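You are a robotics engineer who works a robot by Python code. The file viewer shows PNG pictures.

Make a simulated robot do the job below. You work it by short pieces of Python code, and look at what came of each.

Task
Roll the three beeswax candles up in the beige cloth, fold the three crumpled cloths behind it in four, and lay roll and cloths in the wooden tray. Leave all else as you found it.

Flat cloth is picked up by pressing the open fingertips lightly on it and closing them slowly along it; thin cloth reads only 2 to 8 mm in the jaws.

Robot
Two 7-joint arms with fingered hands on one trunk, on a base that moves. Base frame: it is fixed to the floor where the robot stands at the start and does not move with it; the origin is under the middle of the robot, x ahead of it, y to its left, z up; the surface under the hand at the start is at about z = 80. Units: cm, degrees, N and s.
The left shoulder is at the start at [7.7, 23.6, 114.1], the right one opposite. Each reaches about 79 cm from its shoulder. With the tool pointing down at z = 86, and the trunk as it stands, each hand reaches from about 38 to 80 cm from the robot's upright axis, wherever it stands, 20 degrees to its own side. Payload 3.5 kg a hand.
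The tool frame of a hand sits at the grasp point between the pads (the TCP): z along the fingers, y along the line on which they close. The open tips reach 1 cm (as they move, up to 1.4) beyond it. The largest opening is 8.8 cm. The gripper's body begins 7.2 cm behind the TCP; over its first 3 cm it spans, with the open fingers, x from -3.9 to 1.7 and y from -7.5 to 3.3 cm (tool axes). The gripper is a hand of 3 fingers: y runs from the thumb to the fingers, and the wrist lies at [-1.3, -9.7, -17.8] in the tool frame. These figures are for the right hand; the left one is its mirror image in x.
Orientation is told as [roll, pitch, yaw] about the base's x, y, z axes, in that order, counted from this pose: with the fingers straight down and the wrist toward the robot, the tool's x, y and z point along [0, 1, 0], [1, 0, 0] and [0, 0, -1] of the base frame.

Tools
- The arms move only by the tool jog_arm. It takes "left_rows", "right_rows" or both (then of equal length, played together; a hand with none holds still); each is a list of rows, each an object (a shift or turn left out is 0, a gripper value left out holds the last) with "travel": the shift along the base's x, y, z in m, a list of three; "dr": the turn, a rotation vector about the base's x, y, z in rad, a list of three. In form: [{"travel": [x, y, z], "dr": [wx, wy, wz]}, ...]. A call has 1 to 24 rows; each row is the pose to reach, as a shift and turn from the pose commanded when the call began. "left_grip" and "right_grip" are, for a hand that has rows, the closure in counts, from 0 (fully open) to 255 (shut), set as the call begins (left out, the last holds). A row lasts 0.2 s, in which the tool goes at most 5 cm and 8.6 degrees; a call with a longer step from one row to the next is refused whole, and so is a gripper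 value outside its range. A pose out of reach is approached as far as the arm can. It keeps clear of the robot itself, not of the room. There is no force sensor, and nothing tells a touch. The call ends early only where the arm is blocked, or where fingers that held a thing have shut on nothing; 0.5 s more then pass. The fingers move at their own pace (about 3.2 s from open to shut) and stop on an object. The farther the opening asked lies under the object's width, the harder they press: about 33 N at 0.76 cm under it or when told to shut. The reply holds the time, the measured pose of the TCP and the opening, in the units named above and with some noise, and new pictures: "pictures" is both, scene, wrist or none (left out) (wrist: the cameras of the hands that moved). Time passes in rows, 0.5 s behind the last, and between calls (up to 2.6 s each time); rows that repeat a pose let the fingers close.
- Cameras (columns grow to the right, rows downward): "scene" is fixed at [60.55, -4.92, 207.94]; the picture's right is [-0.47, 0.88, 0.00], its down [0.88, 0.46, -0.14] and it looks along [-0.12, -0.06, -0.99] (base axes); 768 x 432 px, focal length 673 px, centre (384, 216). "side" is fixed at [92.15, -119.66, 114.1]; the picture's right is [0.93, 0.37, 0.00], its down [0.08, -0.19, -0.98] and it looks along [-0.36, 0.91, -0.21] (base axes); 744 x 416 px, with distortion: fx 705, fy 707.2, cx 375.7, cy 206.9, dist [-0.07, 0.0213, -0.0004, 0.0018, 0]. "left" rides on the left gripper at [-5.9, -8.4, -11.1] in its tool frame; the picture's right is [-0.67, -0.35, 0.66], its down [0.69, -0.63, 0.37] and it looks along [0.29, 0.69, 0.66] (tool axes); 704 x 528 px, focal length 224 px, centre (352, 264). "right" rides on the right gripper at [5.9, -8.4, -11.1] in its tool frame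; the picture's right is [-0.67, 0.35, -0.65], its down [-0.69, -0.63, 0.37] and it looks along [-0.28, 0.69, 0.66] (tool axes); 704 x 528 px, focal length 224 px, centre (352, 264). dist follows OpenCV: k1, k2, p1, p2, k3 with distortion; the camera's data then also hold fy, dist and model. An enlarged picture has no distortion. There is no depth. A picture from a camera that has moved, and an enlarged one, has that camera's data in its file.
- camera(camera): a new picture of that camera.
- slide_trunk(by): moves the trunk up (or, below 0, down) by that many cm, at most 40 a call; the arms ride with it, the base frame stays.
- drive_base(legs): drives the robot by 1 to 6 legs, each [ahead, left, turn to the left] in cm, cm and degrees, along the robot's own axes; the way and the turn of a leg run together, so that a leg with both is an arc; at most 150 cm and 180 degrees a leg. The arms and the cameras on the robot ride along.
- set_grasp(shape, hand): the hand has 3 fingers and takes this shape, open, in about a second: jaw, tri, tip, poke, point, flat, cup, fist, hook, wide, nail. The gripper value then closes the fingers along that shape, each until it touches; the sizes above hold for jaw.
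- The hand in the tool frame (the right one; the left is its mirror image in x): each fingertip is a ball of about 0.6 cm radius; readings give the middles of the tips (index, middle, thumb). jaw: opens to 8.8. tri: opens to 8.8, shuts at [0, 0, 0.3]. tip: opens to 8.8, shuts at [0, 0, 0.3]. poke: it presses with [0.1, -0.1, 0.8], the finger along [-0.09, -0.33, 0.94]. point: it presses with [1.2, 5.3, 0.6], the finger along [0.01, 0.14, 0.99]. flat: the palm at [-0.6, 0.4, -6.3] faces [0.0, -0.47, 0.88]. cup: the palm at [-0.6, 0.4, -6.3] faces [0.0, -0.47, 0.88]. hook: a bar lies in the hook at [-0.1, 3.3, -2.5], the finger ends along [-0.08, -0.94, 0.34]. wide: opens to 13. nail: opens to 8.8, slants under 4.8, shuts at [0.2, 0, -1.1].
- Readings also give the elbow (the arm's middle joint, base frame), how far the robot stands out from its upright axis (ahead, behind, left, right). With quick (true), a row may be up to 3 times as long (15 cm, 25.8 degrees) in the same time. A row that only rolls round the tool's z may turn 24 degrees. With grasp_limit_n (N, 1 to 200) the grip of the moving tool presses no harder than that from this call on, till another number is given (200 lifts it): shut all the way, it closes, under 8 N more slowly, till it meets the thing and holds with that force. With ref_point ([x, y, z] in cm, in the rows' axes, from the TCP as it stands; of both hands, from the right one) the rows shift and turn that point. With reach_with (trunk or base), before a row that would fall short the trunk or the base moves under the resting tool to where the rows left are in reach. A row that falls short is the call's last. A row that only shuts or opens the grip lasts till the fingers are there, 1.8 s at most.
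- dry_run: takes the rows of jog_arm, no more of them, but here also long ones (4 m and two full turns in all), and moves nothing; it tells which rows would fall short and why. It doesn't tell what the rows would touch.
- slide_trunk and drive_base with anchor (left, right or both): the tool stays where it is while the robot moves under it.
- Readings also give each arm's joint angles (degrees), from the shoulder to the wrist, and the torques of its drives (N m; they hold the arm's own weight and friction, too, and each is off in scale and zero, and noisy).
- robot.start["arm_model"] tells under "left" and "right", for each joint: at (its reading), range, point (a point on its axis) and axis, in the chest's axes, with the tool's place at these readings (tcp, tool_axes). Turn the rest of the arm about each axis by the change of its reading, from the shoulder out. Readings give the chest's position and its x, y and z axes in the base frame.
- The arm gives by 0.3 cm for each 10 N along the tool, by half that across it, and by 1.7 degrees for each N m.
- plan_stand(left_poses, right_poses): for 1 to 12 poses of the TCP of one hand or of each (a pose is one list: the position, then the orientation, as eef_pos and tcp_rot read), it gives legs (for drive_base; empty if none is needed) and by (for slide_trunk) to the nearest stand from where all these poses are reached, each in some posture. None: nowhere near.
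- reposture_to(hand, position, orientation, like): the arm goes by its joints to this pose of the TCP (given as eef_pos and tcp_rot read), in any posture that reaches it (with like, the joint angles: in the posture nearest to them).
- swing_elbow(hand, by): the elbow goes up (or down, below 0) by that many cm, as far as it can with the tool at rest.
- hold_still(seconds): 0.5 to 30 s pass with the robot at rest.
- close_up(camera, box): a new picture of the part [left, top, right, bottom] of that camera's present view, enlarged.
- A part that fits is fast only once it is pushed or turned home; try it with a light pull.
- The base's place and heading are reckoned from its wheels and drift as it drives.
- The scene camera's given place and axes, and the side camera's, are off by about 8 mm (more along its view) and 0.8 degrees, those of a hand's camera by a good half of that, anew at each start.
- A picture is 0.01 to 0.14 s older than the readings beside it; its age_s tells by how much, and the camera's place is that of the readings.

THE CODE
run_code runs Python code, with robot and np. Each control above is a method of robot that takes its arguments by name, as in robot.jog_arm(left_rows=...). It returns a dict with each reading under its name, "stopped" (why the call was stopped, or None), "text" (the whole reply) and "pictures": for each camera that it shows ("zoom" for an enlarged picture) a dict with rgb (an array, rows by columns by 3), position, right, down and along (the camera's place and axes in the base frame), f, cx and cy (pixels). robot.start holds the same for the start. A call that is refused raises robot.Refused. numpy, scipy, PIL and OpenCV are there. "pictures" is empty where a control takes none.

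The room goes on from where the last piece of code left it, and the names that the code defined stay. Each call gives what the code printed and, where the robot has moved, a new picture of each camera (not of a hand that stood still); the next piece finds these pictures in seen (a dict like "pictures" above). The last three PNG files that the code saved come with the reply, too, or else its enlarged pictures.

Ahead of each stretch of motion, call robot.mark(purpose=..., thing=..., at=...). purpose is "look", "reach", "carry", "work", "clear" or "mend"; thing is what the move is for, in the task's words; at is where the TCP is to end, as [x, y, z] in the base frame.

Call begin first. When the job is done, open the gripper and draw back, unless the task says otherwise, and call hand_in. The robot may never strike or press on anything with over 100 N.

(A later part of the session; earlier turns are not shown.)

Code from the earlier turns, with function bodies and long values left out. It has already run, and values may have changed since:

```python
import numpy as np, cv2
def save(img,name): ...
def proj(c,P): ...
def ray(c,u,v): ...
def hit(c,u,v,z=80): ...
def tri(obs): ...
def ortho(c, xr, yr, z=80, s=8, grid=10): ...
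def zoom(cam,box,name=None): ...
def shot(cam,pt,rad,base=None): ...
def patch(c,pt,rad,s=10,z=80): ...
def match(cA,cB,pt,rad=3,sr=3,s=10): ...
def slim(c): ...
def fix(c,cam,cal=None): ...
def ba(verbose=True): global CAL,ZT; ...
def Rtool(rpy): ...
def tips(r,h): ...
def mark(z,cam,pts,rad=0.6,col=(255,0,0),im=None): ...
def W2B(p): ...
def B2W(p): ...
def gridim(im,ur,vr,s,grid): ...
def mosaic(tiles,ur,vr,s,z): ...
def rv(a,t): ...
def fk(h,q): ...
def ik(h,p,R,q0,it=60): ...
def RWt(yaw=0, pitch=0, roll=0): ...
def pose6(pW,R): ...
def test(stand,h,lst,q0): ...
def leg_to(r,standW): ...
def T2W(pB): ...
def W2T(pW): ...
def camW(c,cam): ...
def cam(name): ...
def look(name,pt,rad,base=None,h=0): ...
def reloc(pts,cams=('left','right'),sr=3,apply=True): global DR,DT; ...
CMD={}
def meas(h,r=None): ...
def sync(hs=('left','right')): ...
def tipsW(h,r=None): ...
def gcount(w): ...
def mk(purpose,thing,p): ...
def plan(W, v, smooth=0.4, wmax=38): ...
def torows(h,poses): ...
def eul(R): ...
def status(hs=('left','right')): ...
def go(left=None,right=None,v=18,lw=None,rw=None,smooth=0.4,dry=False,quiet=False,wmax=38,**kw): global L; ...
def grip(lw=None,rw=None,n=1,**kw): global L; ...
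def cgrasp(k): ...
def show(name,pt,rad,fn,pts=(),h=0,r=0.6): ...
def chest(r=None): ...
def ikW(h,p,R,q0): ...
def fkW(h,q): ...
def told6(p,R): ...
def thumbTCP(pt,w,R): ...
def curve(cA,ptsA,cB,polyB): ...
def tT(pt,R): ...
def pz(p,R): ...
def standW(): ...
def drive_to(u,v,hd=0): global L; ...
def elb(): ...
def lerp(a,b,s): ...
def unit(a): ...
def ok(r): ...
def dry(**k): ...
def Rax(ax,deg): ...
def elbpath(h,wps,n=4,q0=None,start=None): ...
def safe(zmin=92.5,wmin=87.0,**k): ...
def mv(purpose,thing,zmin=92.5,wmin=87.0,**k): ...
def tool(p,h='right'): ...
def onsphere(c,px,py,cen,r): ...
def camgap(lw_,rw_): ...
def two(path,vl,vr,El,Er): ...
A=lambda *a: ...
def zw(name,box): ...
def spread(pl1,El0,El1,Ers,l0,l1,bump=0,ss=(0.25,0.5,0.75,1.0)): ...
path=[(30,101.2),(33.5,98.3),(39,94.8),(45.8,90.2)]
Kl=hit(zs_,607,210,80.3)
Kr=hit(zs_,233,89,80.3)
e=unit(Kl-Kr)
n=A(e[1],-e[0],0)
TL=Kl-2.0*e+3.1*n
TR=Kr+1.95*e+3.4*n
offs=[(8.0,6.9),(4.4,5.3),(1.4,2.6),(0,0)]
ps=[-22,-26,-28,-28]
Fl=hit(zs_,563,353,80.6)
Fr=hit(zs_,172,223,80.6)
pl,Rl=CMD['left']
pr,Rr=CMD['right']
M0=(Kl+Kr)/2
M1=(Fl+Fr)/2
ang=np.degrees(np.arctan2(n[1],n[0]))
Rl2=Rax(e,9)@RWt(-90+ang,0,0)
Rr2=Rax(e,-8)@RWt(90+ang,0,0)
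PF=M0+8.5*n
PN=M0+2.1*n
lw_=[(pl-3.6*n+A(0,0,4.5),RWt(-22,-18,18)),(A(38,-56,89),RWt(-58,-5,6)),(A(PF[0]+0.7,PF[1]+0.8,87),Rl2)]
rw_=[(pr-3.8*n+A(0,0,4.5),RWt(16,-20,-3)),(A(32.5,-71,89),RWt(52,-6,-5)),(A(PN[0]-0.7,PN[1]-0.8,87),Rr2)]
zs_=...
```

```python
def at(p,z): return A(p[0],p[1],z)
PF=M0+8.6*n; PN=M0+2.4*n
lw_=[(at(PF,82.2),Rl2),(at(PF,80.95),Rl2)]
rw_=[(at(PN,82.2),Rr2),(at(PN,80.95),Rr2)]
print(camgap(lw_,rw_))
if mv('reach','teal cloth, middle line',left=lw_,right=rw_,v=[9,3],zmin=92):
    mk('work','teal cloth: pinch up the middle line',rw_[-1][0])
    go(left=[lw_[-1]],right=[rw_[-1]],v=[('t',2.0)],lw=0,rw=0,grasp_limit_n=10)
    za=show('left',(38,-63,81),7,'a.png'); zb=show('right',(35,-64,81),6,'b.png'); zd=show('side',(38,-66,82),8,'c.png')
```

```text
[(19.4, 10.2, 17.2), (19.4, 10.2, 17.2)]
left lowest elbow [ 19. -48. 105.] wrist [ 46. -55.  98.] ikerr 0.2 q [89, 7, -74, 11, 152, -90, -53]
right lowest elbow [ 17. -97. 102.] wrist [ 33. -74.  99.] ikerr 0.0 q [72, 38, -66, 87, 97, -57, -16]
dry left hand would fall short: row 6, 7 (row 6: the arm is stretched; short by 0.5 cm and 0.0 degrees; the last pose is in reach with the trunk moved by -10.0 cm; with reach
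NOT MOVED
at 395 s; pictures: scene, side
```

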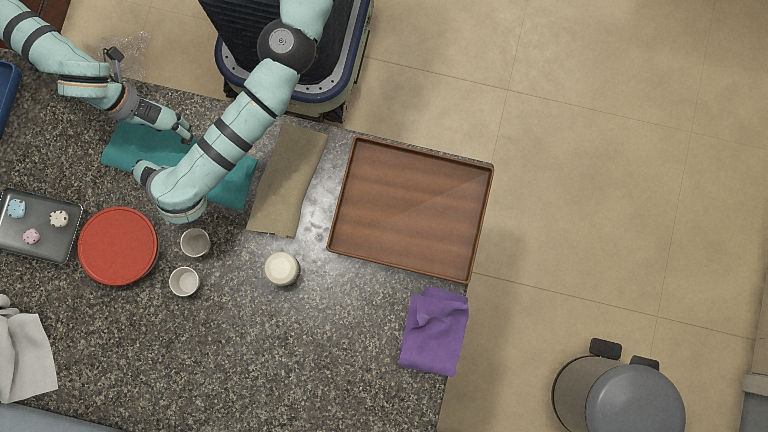

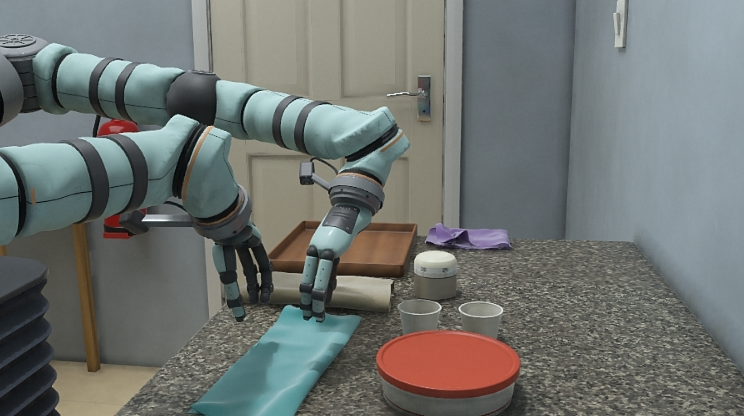

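```python
mk('reach','teal cloth, middle line',at(PN,83))
L=robot.slide_trunk(by=-4); print(L['stopped']); sync(); status(); elb()
lw_=[(at(PF,81.8),Rl2),(at(PF,80.95),Rl2)]
rw_=[(at(PN,81.8),Rr2),(at(PN,80.95),Rr2)]
if not L['stopped'] and mv('reach','teal cloth, middle line',left=lw_,right=rw_,v=[5,3],zmin=92):
    mk('work','teal cloth: pinch up the middle line',rw_[-1][0])
    go(left=[lw_[-1]],right=[rw_[-1]],v=[('t',2.0)],lw=0,rw=0,grasp_limit_n=10)
    za=show('left',(38,-63,81),7,'a.png'); zb=show('right',(35,-64,81),6,'b.png'); zd=show('side',(38,-66,82),8,'c.png')
```

```text
None
left at [ 42.08 -63.9   83.13] rpy [ -9.1   0.1 -94.3] err [0. 0. 0.] 0.0 w 3.85 q [82, 17, -35, 45, 118, -105, -24]
right at [ 34.27 -65.06  83.18] rpy [-8.   0.  85.4] err [0. 0. 0.] 0.0 w 3.85 q [77, 46, -61, 101, 99, -65, -3]
elbows [ 21. -41.  98.] [  19. -100.  100.]
left lowest elbow [ 21. -42.  98.] wrist [ 46. -55.  98.] ikerr 0.0 q [81, 15, -35, 43, 116, -102, -28]
right lowest elbow [ 19. -99.  99.] wrist [ 33. -74.  99.] ikerr 0.0 q [76, 42, -62, 95, 97, -64, -7]
dry OK
t 398.0 6 rows
left at [ 41.68 -64.78  81.1 ] rpy [ -9.   -0.7 -94.9] err [ 0.11 -0.09  0.15] 0.8 w 3.92 q [81, 15, -35, 44, 116, -103, -28]
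right at [ 35.44 -64.15  81.1 ] rpy [-8.1 -0.4 85.4] err [0.04 0.05 0.15] 0.4 w 3.95 q [76, 42, -62, 96, 97, -64, -7]
elbows [ 21. -42.  98.] [ 19. -99.  99.]
t 402.6 12 rows
left at [ 41.63 -64.75  81.11] rpy [ -9.1  -0.4 -94.9] err [ 0.05 -0.06  0.16] 0.5 w 0.05 q [81, 15, -35, 43, 116, -103, -27]
right at [ 35.44 -64.17  81.24] rpy [-8.3 -0.2 85.4] err [0.05 0.03 0.29] 0.4 w 0.0 q [76, 42, -62, 96, 97, -64, -6]
at 403 s; pictures: scene, right, left, side, a.png, b.png, c.png
```

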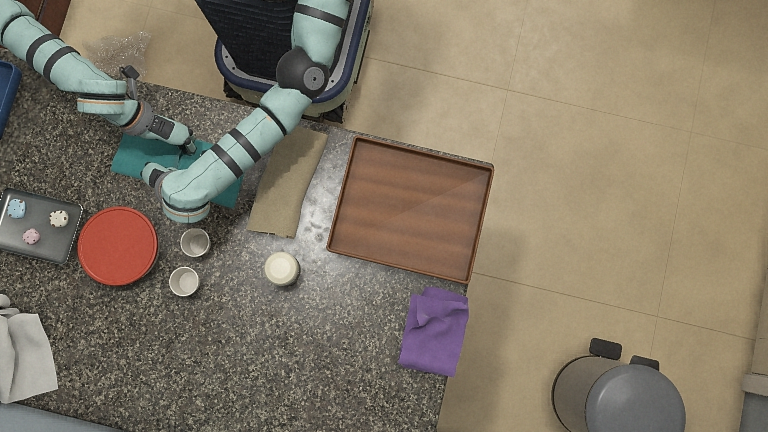

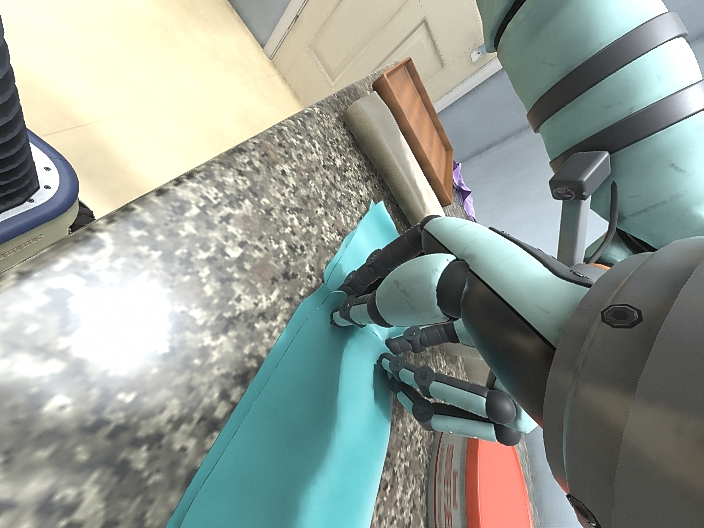

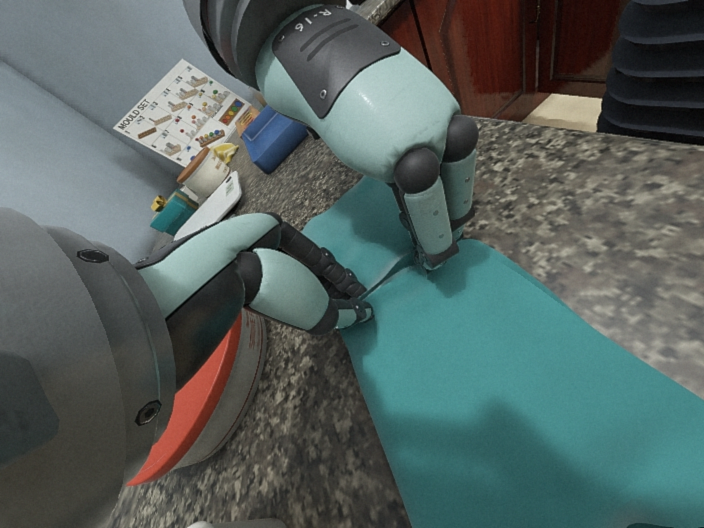

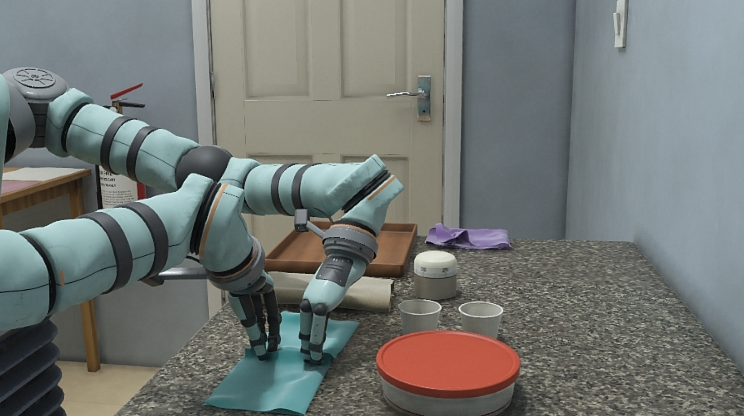

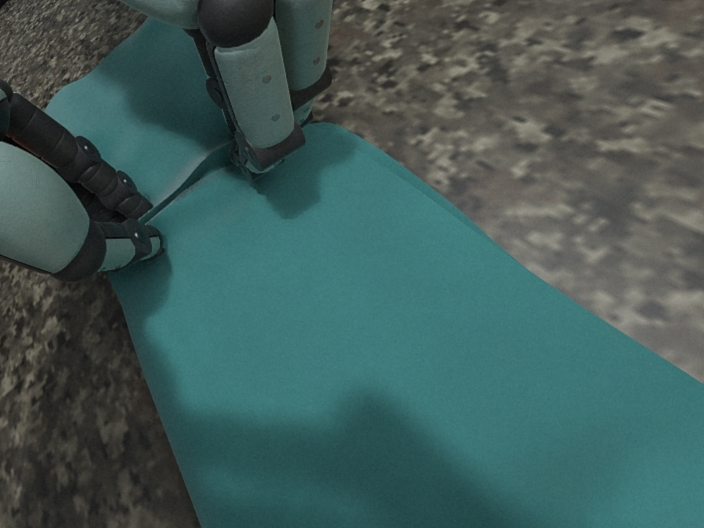

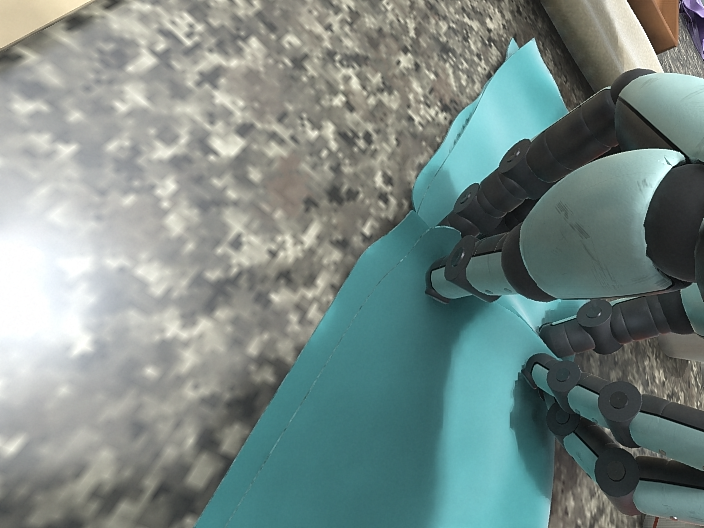

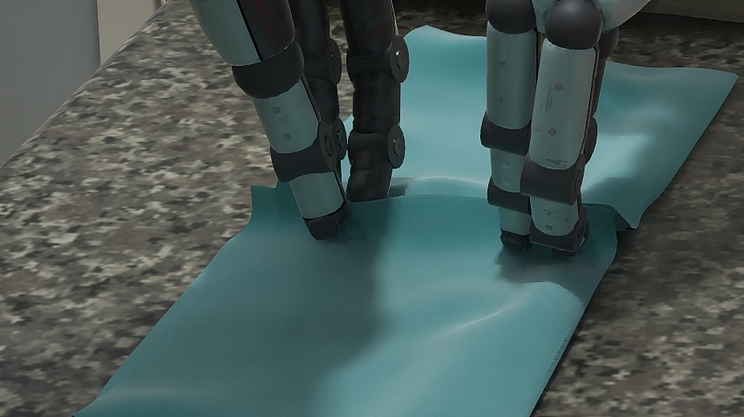

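```python
def pair(c,yaw,lean,half=3.1):
    Rz=Rax([0,0,1],yaw); Rm=Rz@Rax([1,0,0],lean)
    return (c+Rz@A(half,0,0),Rm@Rax([0,1,0],9)@RWt(-90,0,0)),(c-Rz@A(half,0,0),Rm@Rax([0,1,0],-8)@RWt(90,0,0))
c0=(PF+PN)/2
W_=[pair(at(c0,84.5),ang,0),pair(at(c0+A(-1,1,0),95),ang,0),pair(A(35.5,-51,95.5),0,0)]
lw_=[w[0] for w in W_]; rw_=[w[1] for w in W_]
print(np.abs(pair(at(c0,81),ang,0)[0][1]-Rl2).max())
if mv('work','teal cloth: second fold',left=lw_,right=rw_,v=[5,9,11],zmin=92):
    za=show('left',(36,-51,88),8,'a.png'); zb=show('right',(35,-51,88),8,'b.png'); zd=show('side',(36,-51,89),9,'c.png')
```

```text
1.3877787807814457e-16
left lowest elbow [ 21. -42.  98.] wrist [ 46. -55.  99.] ikerr 0.0 q [79, 42, -31, 73, 140, -119, -1]
right lowest elbow [ 19. -99.  99.] wrist [ 33. -74. 100.] ikerr 0.0 q [100, 27, -62, 86, 109, -74, 7]
dry OK
t 407.2 18 rows
left at [ 38.68 -50.84  95.34] rpy [ -8.9  -0.3 -90.3] err [ 0.08  0.16 -0.16] 0.4 w 0.0 q [78, 42, -30, 75, 140, -120, 0]
right at [ 32.55 -50.89  95.29] rpy [-8.2 -0.1 90.1] err [ 0.15  0.11 -0.21] 0.3 w 0.0 q [100, 28, -62, 87, 108, -74, 8]
elbows [ 19. -28. 101.] [ 23. -88. 108.]
at 408 s; pictures: scene, right, left, side, a.png, b.png, c.png
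```

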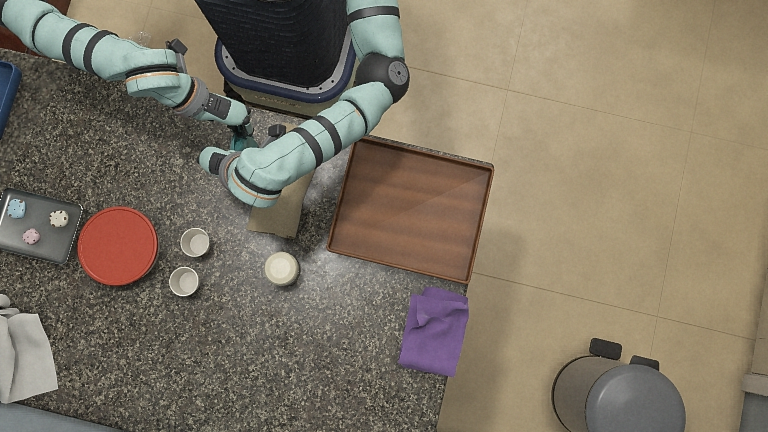

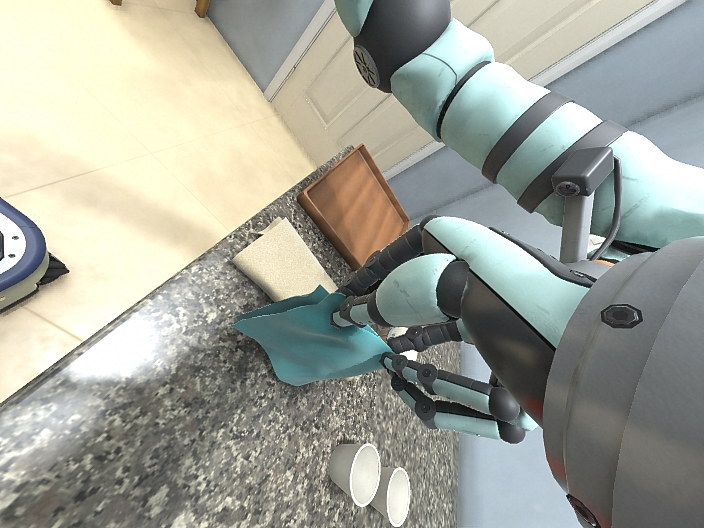

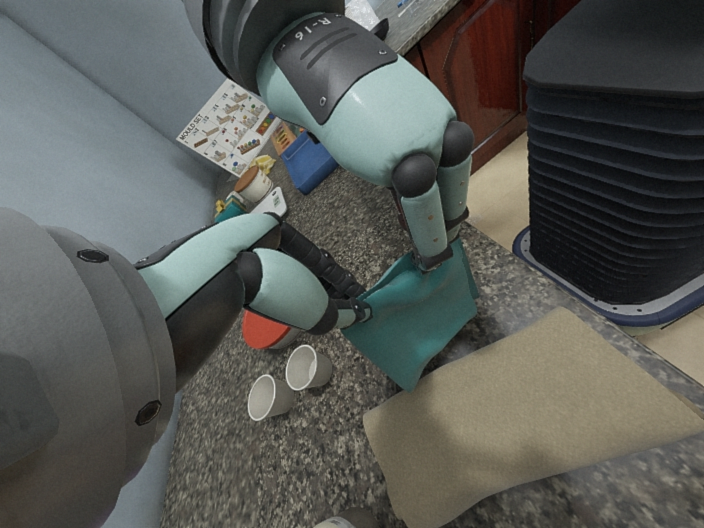

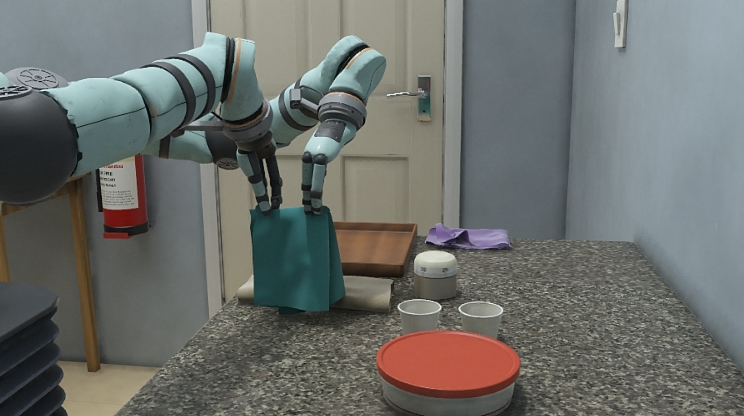

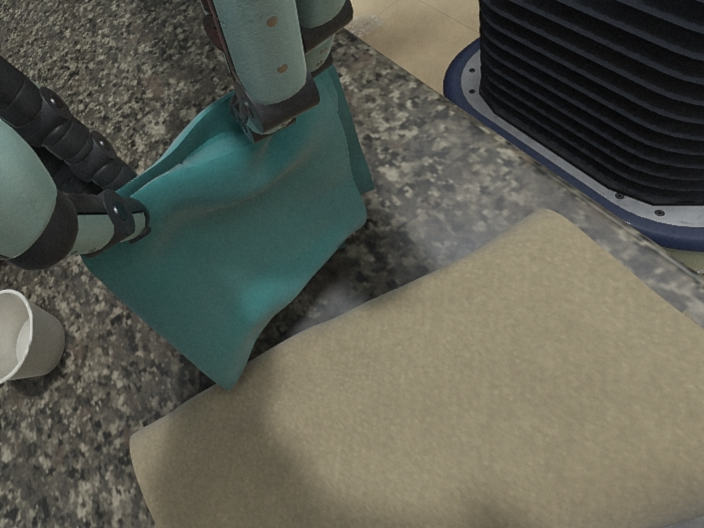

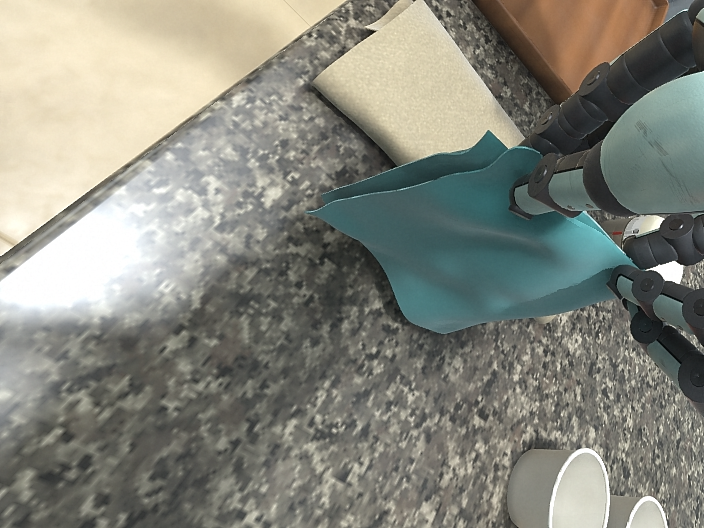

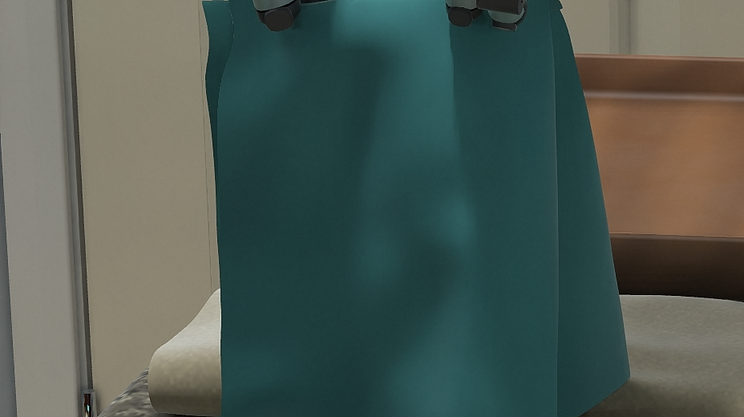

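```python
zd=show('side',(36,-51,86),7,'c.png')
cs=cam('side')
print(tri([(za,232,390),(cs,345,293)]), tri([(zb,445,335),(cs,329,310)]), tri([(zb,307,213),(cs,255,305)]))
```

```text
(array([ 42.062309  , -46.98980557,  82.44906542]), [0.06, 0.06]) (array([ 40.94573199, -52.99143776,  82.0892397 ]), [0.03, 0.03]) (array([ 30.77363894, -52.56549582,  82.15930647]), [0.01, 0.01])
at 408 s; pictures: c.png
```

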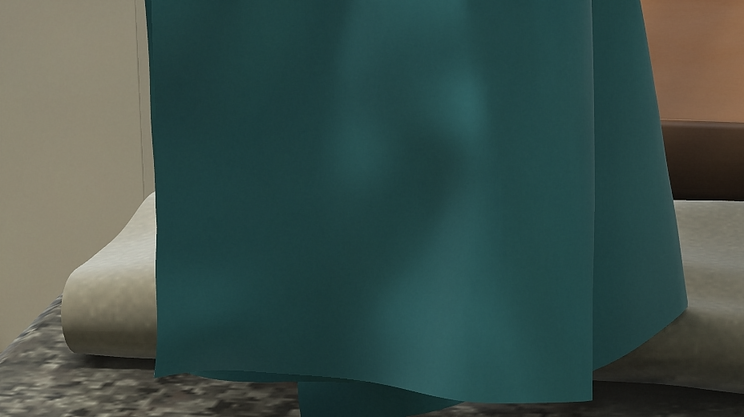

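```python
W_=[pair(A(35.5,-69,95.3),0,0),pair(A(35.5,-68,93.3),0,0)]
lw_=[w[0] for w in W_]; rw_=[w[1] for w in W_]
if mv('work','teal cloth: second fold',left=lw_,right=rw_,v=[12,5],zmin=92):
    za=show('left',(36,-66,84),8,'a.png'); zb=show('right',(35,-69,84),8,'b.png'); zd=show('side',(36,-68,84),7,'c.png')
```

```text
left lowest elbow [ 22. -41. 101.] wrist [ 43. -58. 111.] ikerr 0.0 q [87, 20, -35, 62, 121, -108, -1]
right lowest elbow [  18. -103.  106.] wrist [ 31. -78. 111.] ikerr 0.0 q [84, 55, -55, 107, 117, -75, -4]
dry OK
t 411.1 12 rows
left at [ 38.72 -68.06  93.17] rpy [ -8.9  -0.3 -90.3] err [ 0.12 -0.06 -0.13] 0.4 w 0.0 q [87, 21, -36, 63, 122, -107, -1]
right at [ 32.47 -67.89  93.08] rpy [-7.9  0.2 90.1] err [ 0.07  0.11 -0.22] 0.3 w 0.0 q [85, 54, -55, 107, 116, -75, -3]
elbows [ 22. -40. 101.] [  18. -103.  106.]
at 411 s; pictures: scene, right, left, side, a.png, b.png, c.png
```

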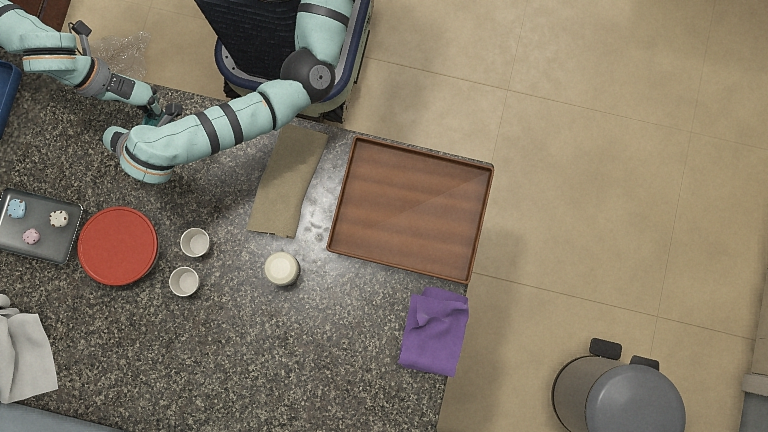

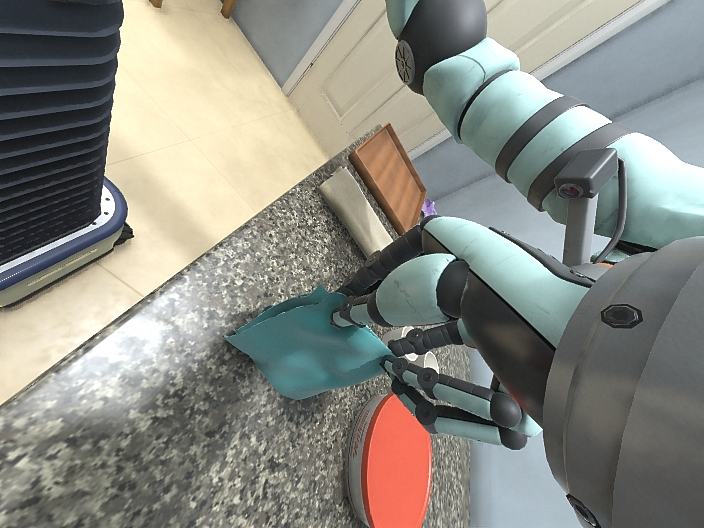

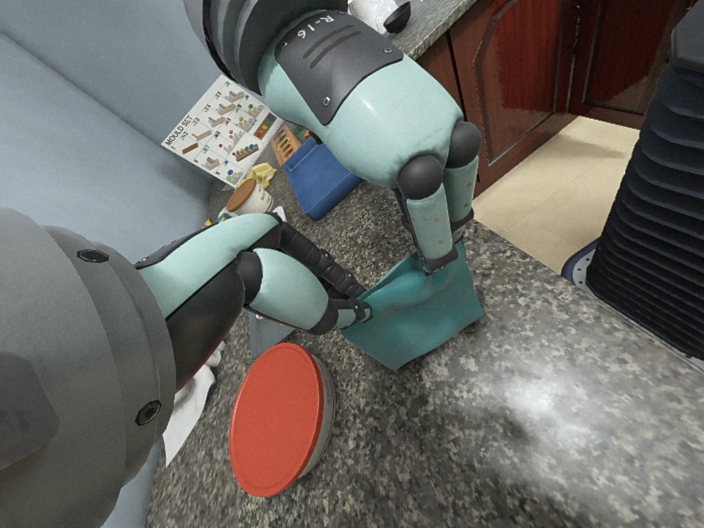

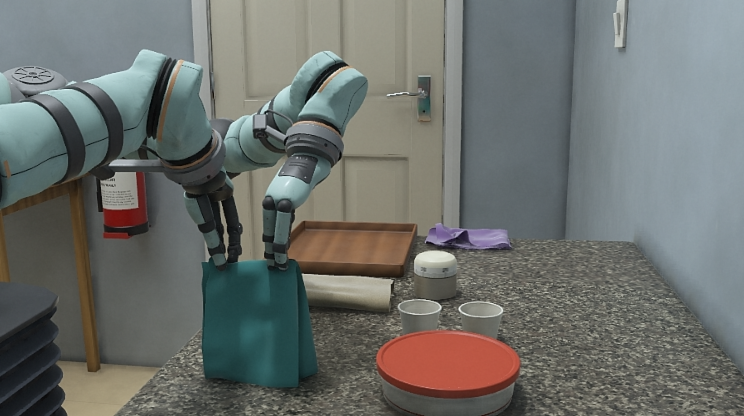

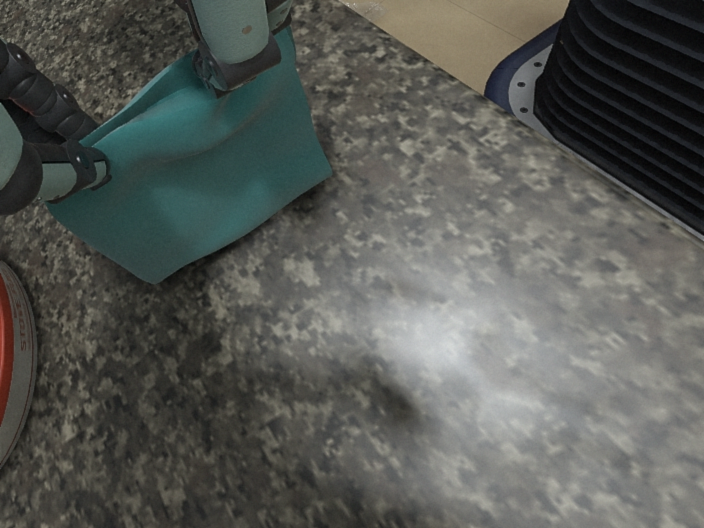

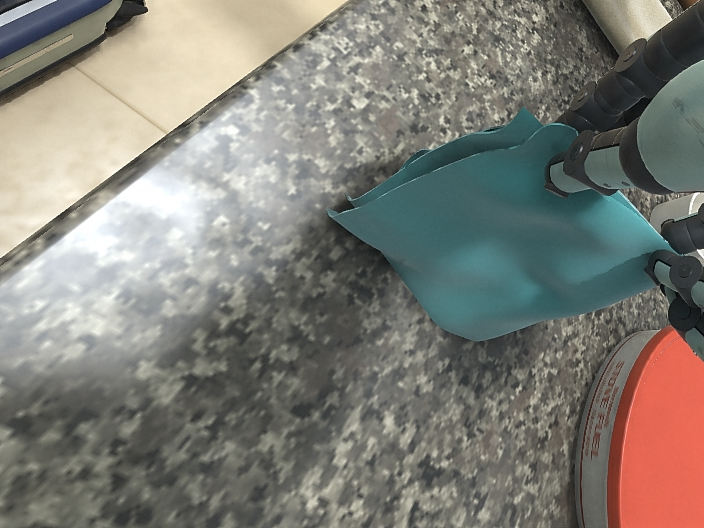

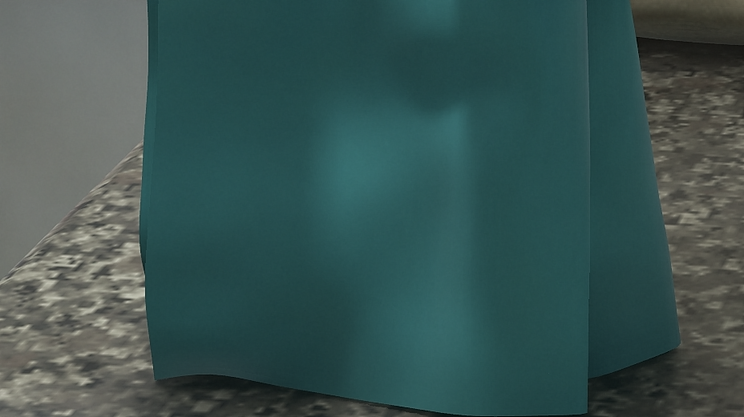

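```python
print(tri([(za,155,283),(zd,680,345)]), hit(za,332,175,80.2).round(1), hit(zb,327,212,80.2).round(1), hit(zb,478,341,80.2).round(1))
W_=[pair(A(35.5,-63.8,92.9),0,0),pair(A(35.5,-59,89.6),0,-3),pair(A(35.5,-54.6,85.3),0,-7),pair(A(35.5,-51.6,81.9),0,-10)]
lw_=[w[0] for w in W_]; rw_=[w[1] for w in W_]
if mv('work','teal cloth: lay the second fold down',left=lw_,right=rw_,v=[6,7,7,6],zmin=88):
    za=show('left',(36,-57,81),8,'a.png'); zb=show('right',(35,-58,81),8,'b.png'); zd=show('side',(36,-58,82),7,'c.png')
```

```text
(array([ 42.61894963, -66.94136281,  80.004839  ]), [0.08, 0.08]) [ 31.9 -66.4  80.2] [ 30.8 -70.7  80.2] [ 41.2 -71.2  80.2]
left lowest elbow [ 16. -29.  92.] wrist [ 43. -39.  97.] ikerr 0.0 q [61, 34, -24, 70, 127, -107, -23]
right lowest elbow [ 22. -85. 102.] wrist [ 31. -58. 101.] ikerr 0.0 q [91, 20, -70, 80, 97, -73, 5]
dry OK
t 415.7 18 rows
left at [ 38.65 -51.6   81.78] rpy [ -8.9 -10.  -90.1] err [ 0.05 -0.   -0.12] 0.1 w 0.0 q [61, 34, -24, 71, 127, -108, -22]
right at [ 32.51 -51.5   81.68] rpy [-8.1  9.9 90.1] err [ 0.11  0.1  -0.22] 0.2 w 0.0 q [90, 20, -70, 81, 97, -73, 5]
elbows [ 16. -29.  92.] [ 22. -86. 102.]
at 416 s; pictures: scene, right, left, side, a.png, b.png, c.png
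```

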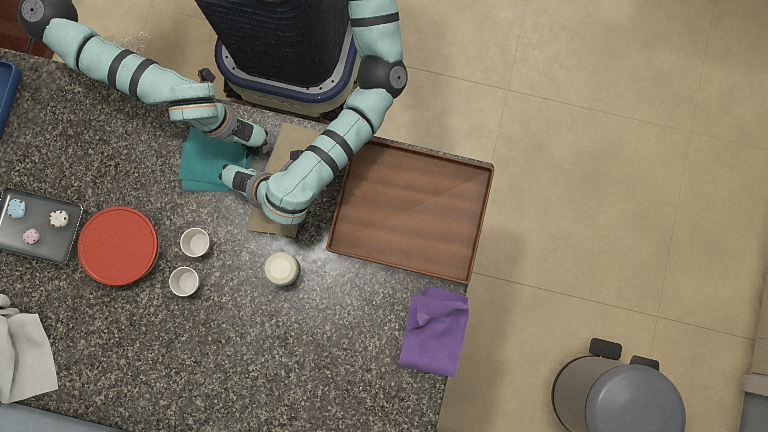

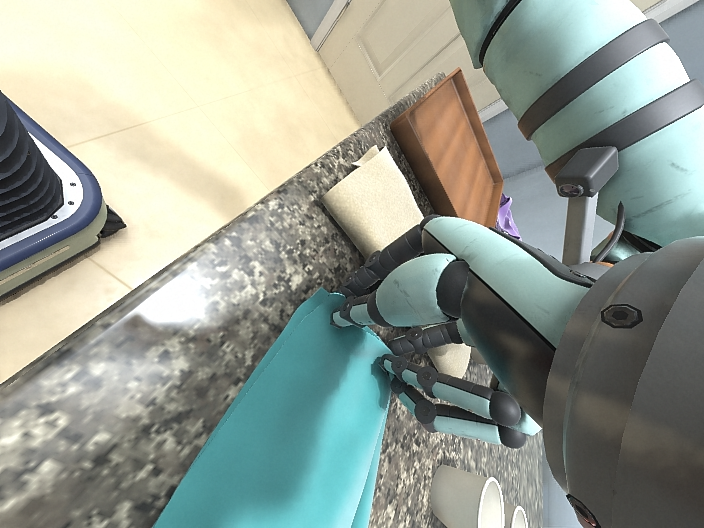

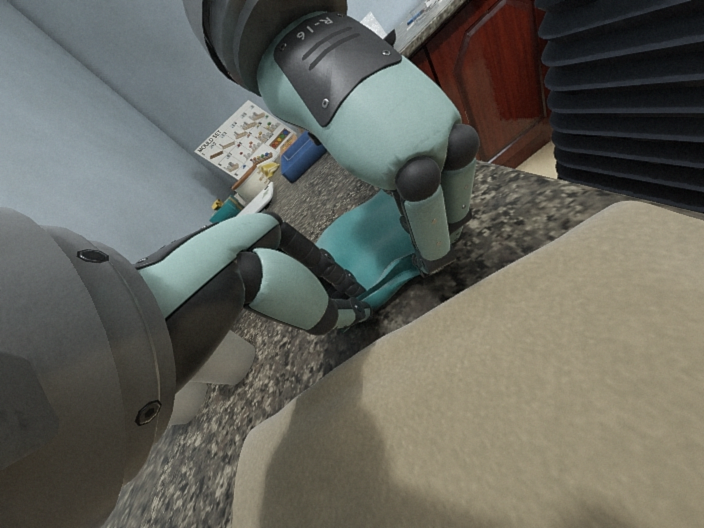

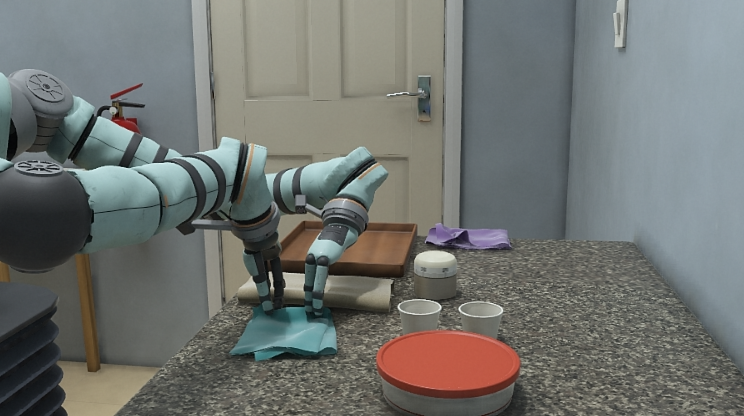

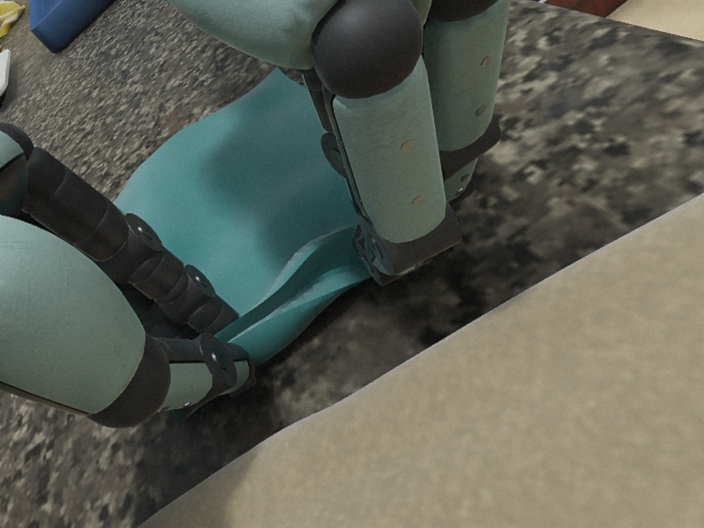

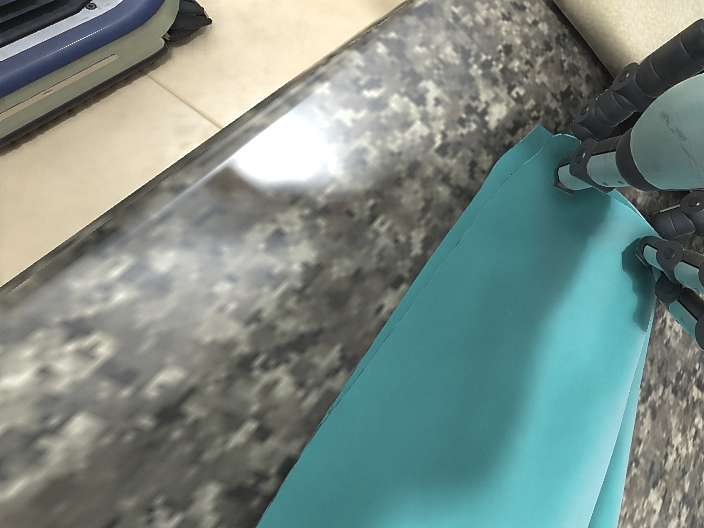

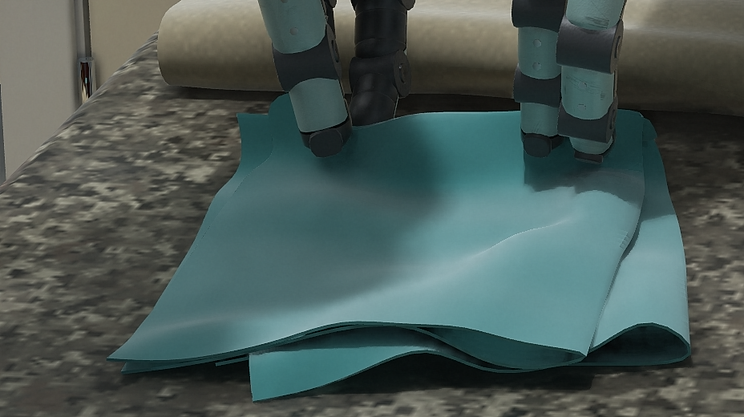

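```python
pl,Rl=CMD['left']; pr,Rr=CMD['right']
lw_=[(pl+A(0,0.1,0.1),Rl),(pl+A(0,1.0,1.8),Rl),(pl+A(1,2,8),RWt(-85,-5,-5)),(A(41,-47,100),RWt(-40,-15,-5))]
rw_=[(pr+A(0,0.1,0.1),Rr),(pr+A(0,1.0,1.8),Rr),(pr+A(0,-3,8),RWt(85,0,-5)),(A(41,-78,100),RWt(35,-10,0))]
print(camgap(lw_,rw_))
if mv('clear','teal cloth',left=lw_,right=rw_,v=[('t',0.8),5,12,20],lw=2.6,rw=2.6,zmin=88):
    zs_=show('scene',(36,-58,81),9,'a.png'); zr=show('right',(79,-84,81),11,'b.png'); zl=show('left',(79,-84,81),11,'c.png')
```

```text
[(19.4, 10.2, 17.2), (19.4, 10.2, 17.2), (23.5, 14.5, 20.7), (35.4, 36.7, 35.2)]
left lowest elbow [ 16. -29.  92.] wrist [ 43. -39.  97.] ikerr 0.0 q [63, 55, -17, 104, 100, -86, 33]
right lowest elbow [ 22. -85. 102.] wrist [ 31. -58. 101.] ikerr 0.0 q [87, 70, -54, 107, 96, -67, 45]
dry OK
t 421.2 18 rows
left at [ 41.06 -46.99  99.86] rpy [ -5.2 -15.1 -40.1] err [ 0.06  0.01 -0.14] 0.3 w 2.65 q [62, 54, -15, 104, 100, -88, 33]
right at [ 41.12 -77.91  99.76] rpy [ 0.1 -9.9 35. ] err [ 0.12  0.09 -0.24] 0.1 w 2.65 q [86, 70, -54, 108, 96, -68, 46]
elbows [ 14. -21.  98.] [  14. -109.  110.]
at 421 s; pictures: scene, right, left, side, a.png, b.png, c.png
```

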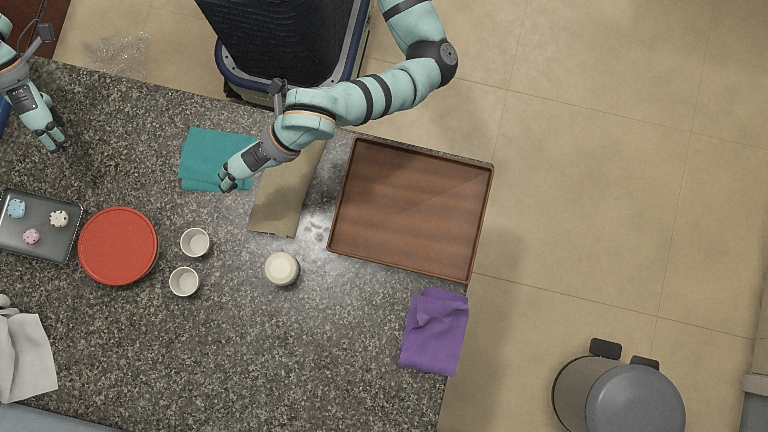

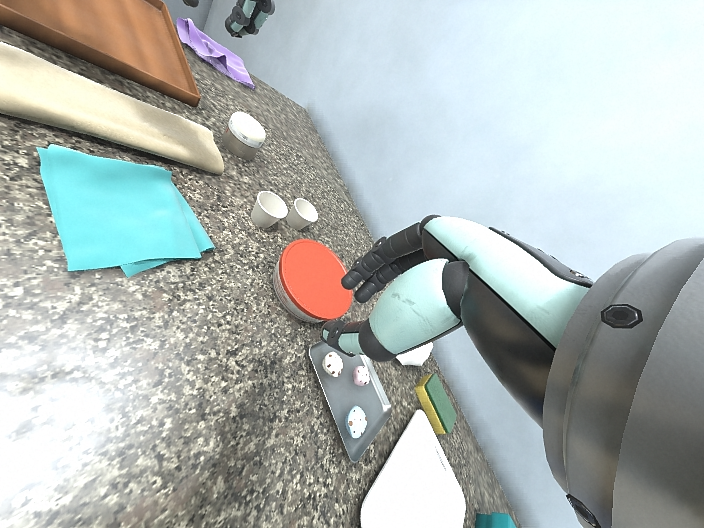

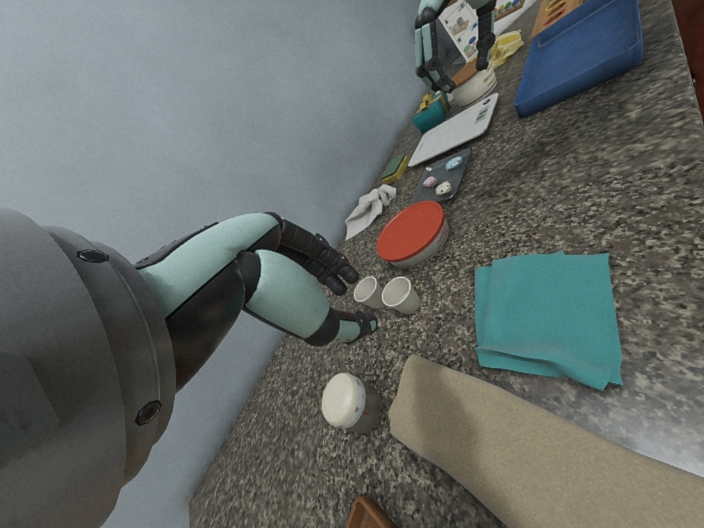

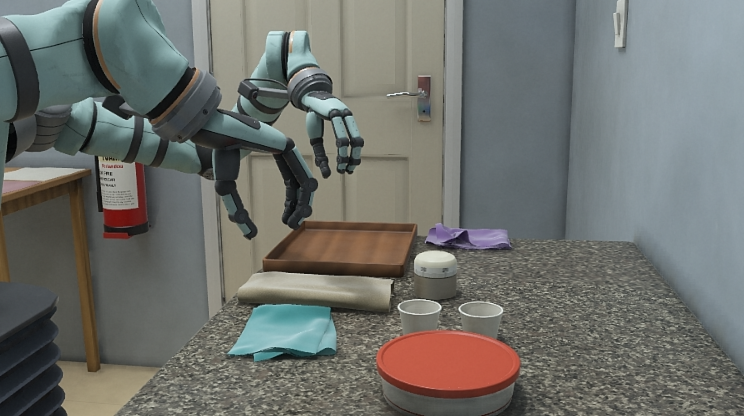

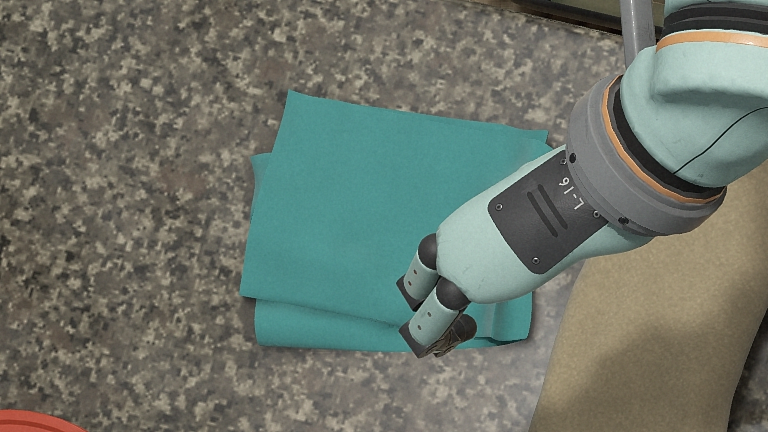

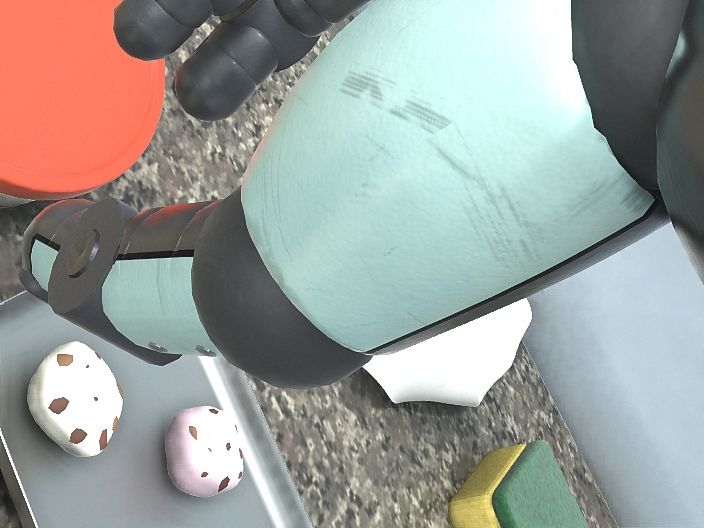

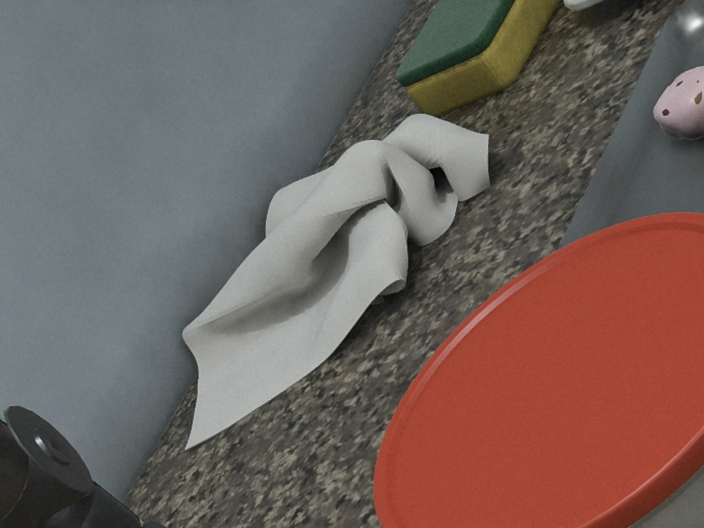

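```python
zs_=show('scene',(78,-86,81),10,'a.png'); zl=show('left',(73,-87,82),5,'b.png'); zl2=show('left',(82,-78,81),6,'c.png')
cl=cam('left')
print('bin',[hit(cl,*p,80.07).round(1).tolist() for p in [(520,115),(580,92),(640,63)]])
```

```text
bin [[43.7, -102.2, 80.1], [34.6, -100.3, 80.1], [28.1, -100.8, 80.1]]
at 421 s; pictures: a.png, b.png, c.png
```

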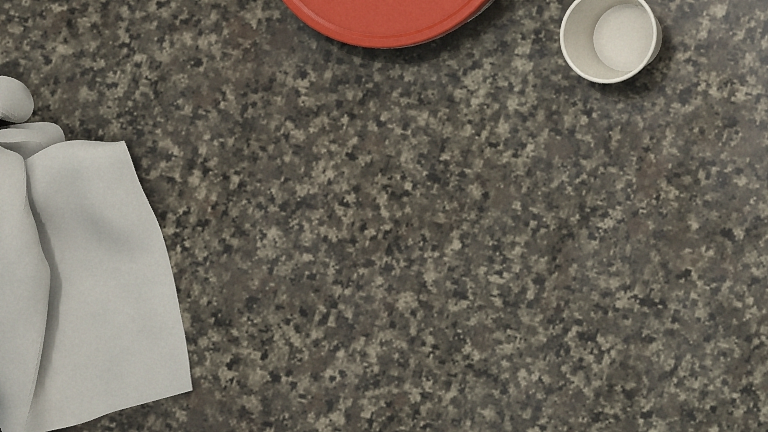

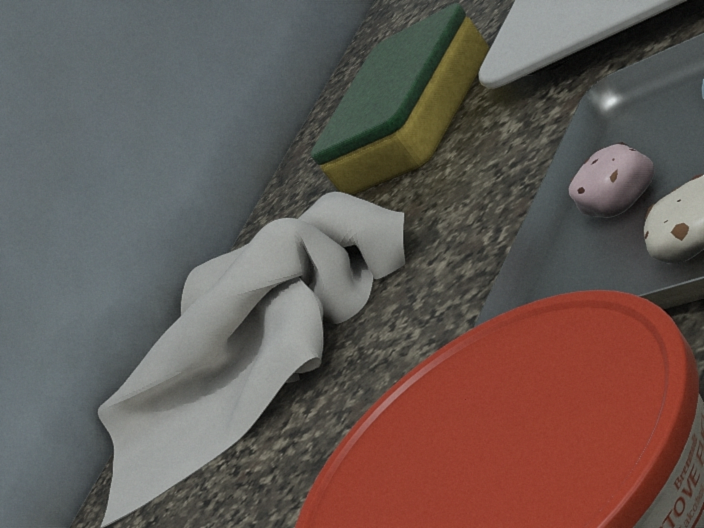

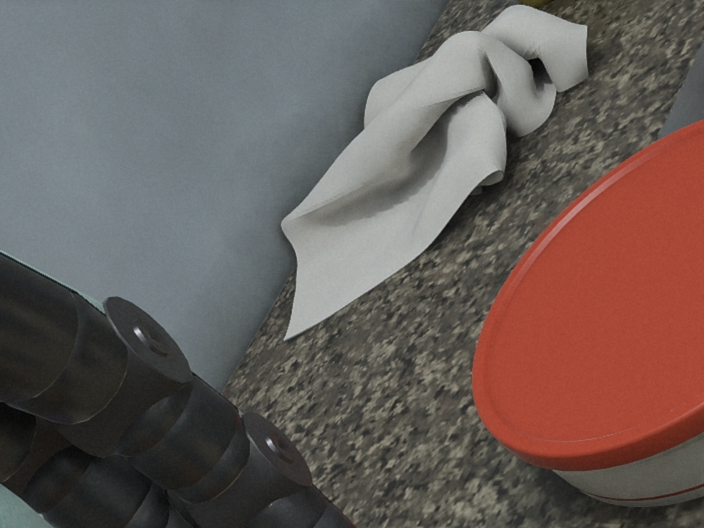

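```python
mk('reach','white cloth',(74,-82,84))
drive_to(-1,-76.5,0)
GP5=[(53,-48),(61,-48),(67,-53),(62,-32),(68,-40),(76,-40),(68,-62),(84,-58),(84,-68),(84,-45),(44,-71),(37,-71),(38,-80),(45,-81),(68,-78),(38,-90),(45,-90),(30,-80)]
reloc(GP5); sync(); status(); elb(); print(standW())
zl=show('left',(77,-84,81),9,'a.png'); zr=show('right',(76,-88,81),9,'b.png')
```

```text
[16.592819540449195, -12.867332420313597, -0.2236526144933979]
None 423.4 (array([ -1.11159777, -76.48844198]), np.float64(-0.2763473855066021))
left (68, -62) 0.94 [ 0.04 -0.25]
left (84, -58) 0.63 [-0.01 -0.23]
left (84, -68) 0.78 [-0.04 -0.18]
left (45, -81) 0.97 [ 0.07 -0.32]
left (68, -78) 0.88 [ 0.04 -0.23]
left (45, -90) 0.98 [ 0.08 -0.31]
right (62, -32) 0.95 [-0.07  0.04]
right (68, -62) 0.82 [-0.    0.01]
right (84, -58) 0.96 [-0.1   0.02]
right (84, -68) 0.96 [-0.08  0.04]
right (68, -78) 0.97 [0.01 0.03]
turn 0.21320169547437048 res [0.08417173 0.19116203] 0.09616502951049433
left at [ 57.79 -60.53  99.88] rpy [ -4.9 -15.1 -40.4] err [0. 0. 0.] 0.0 w 2.65 q [62, 54, -15, 104, 100, -88, 33]
right at [ 57.69 -91.49  99.79] rpy [ 0.1 -9.9 34.7] err [0. 0. 0.] 0.0 w 2.65 q [86, 70, -54, 108, 96, -68, 46]
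elbows [ 30. -34.  98.] [  30. -122.  110.]
(array([ -1.08016927, -76.87673823]), np.float64(-0.06314569003223158))
at 423 s; pictures: scene, right, left, side, a.png, b.png
```

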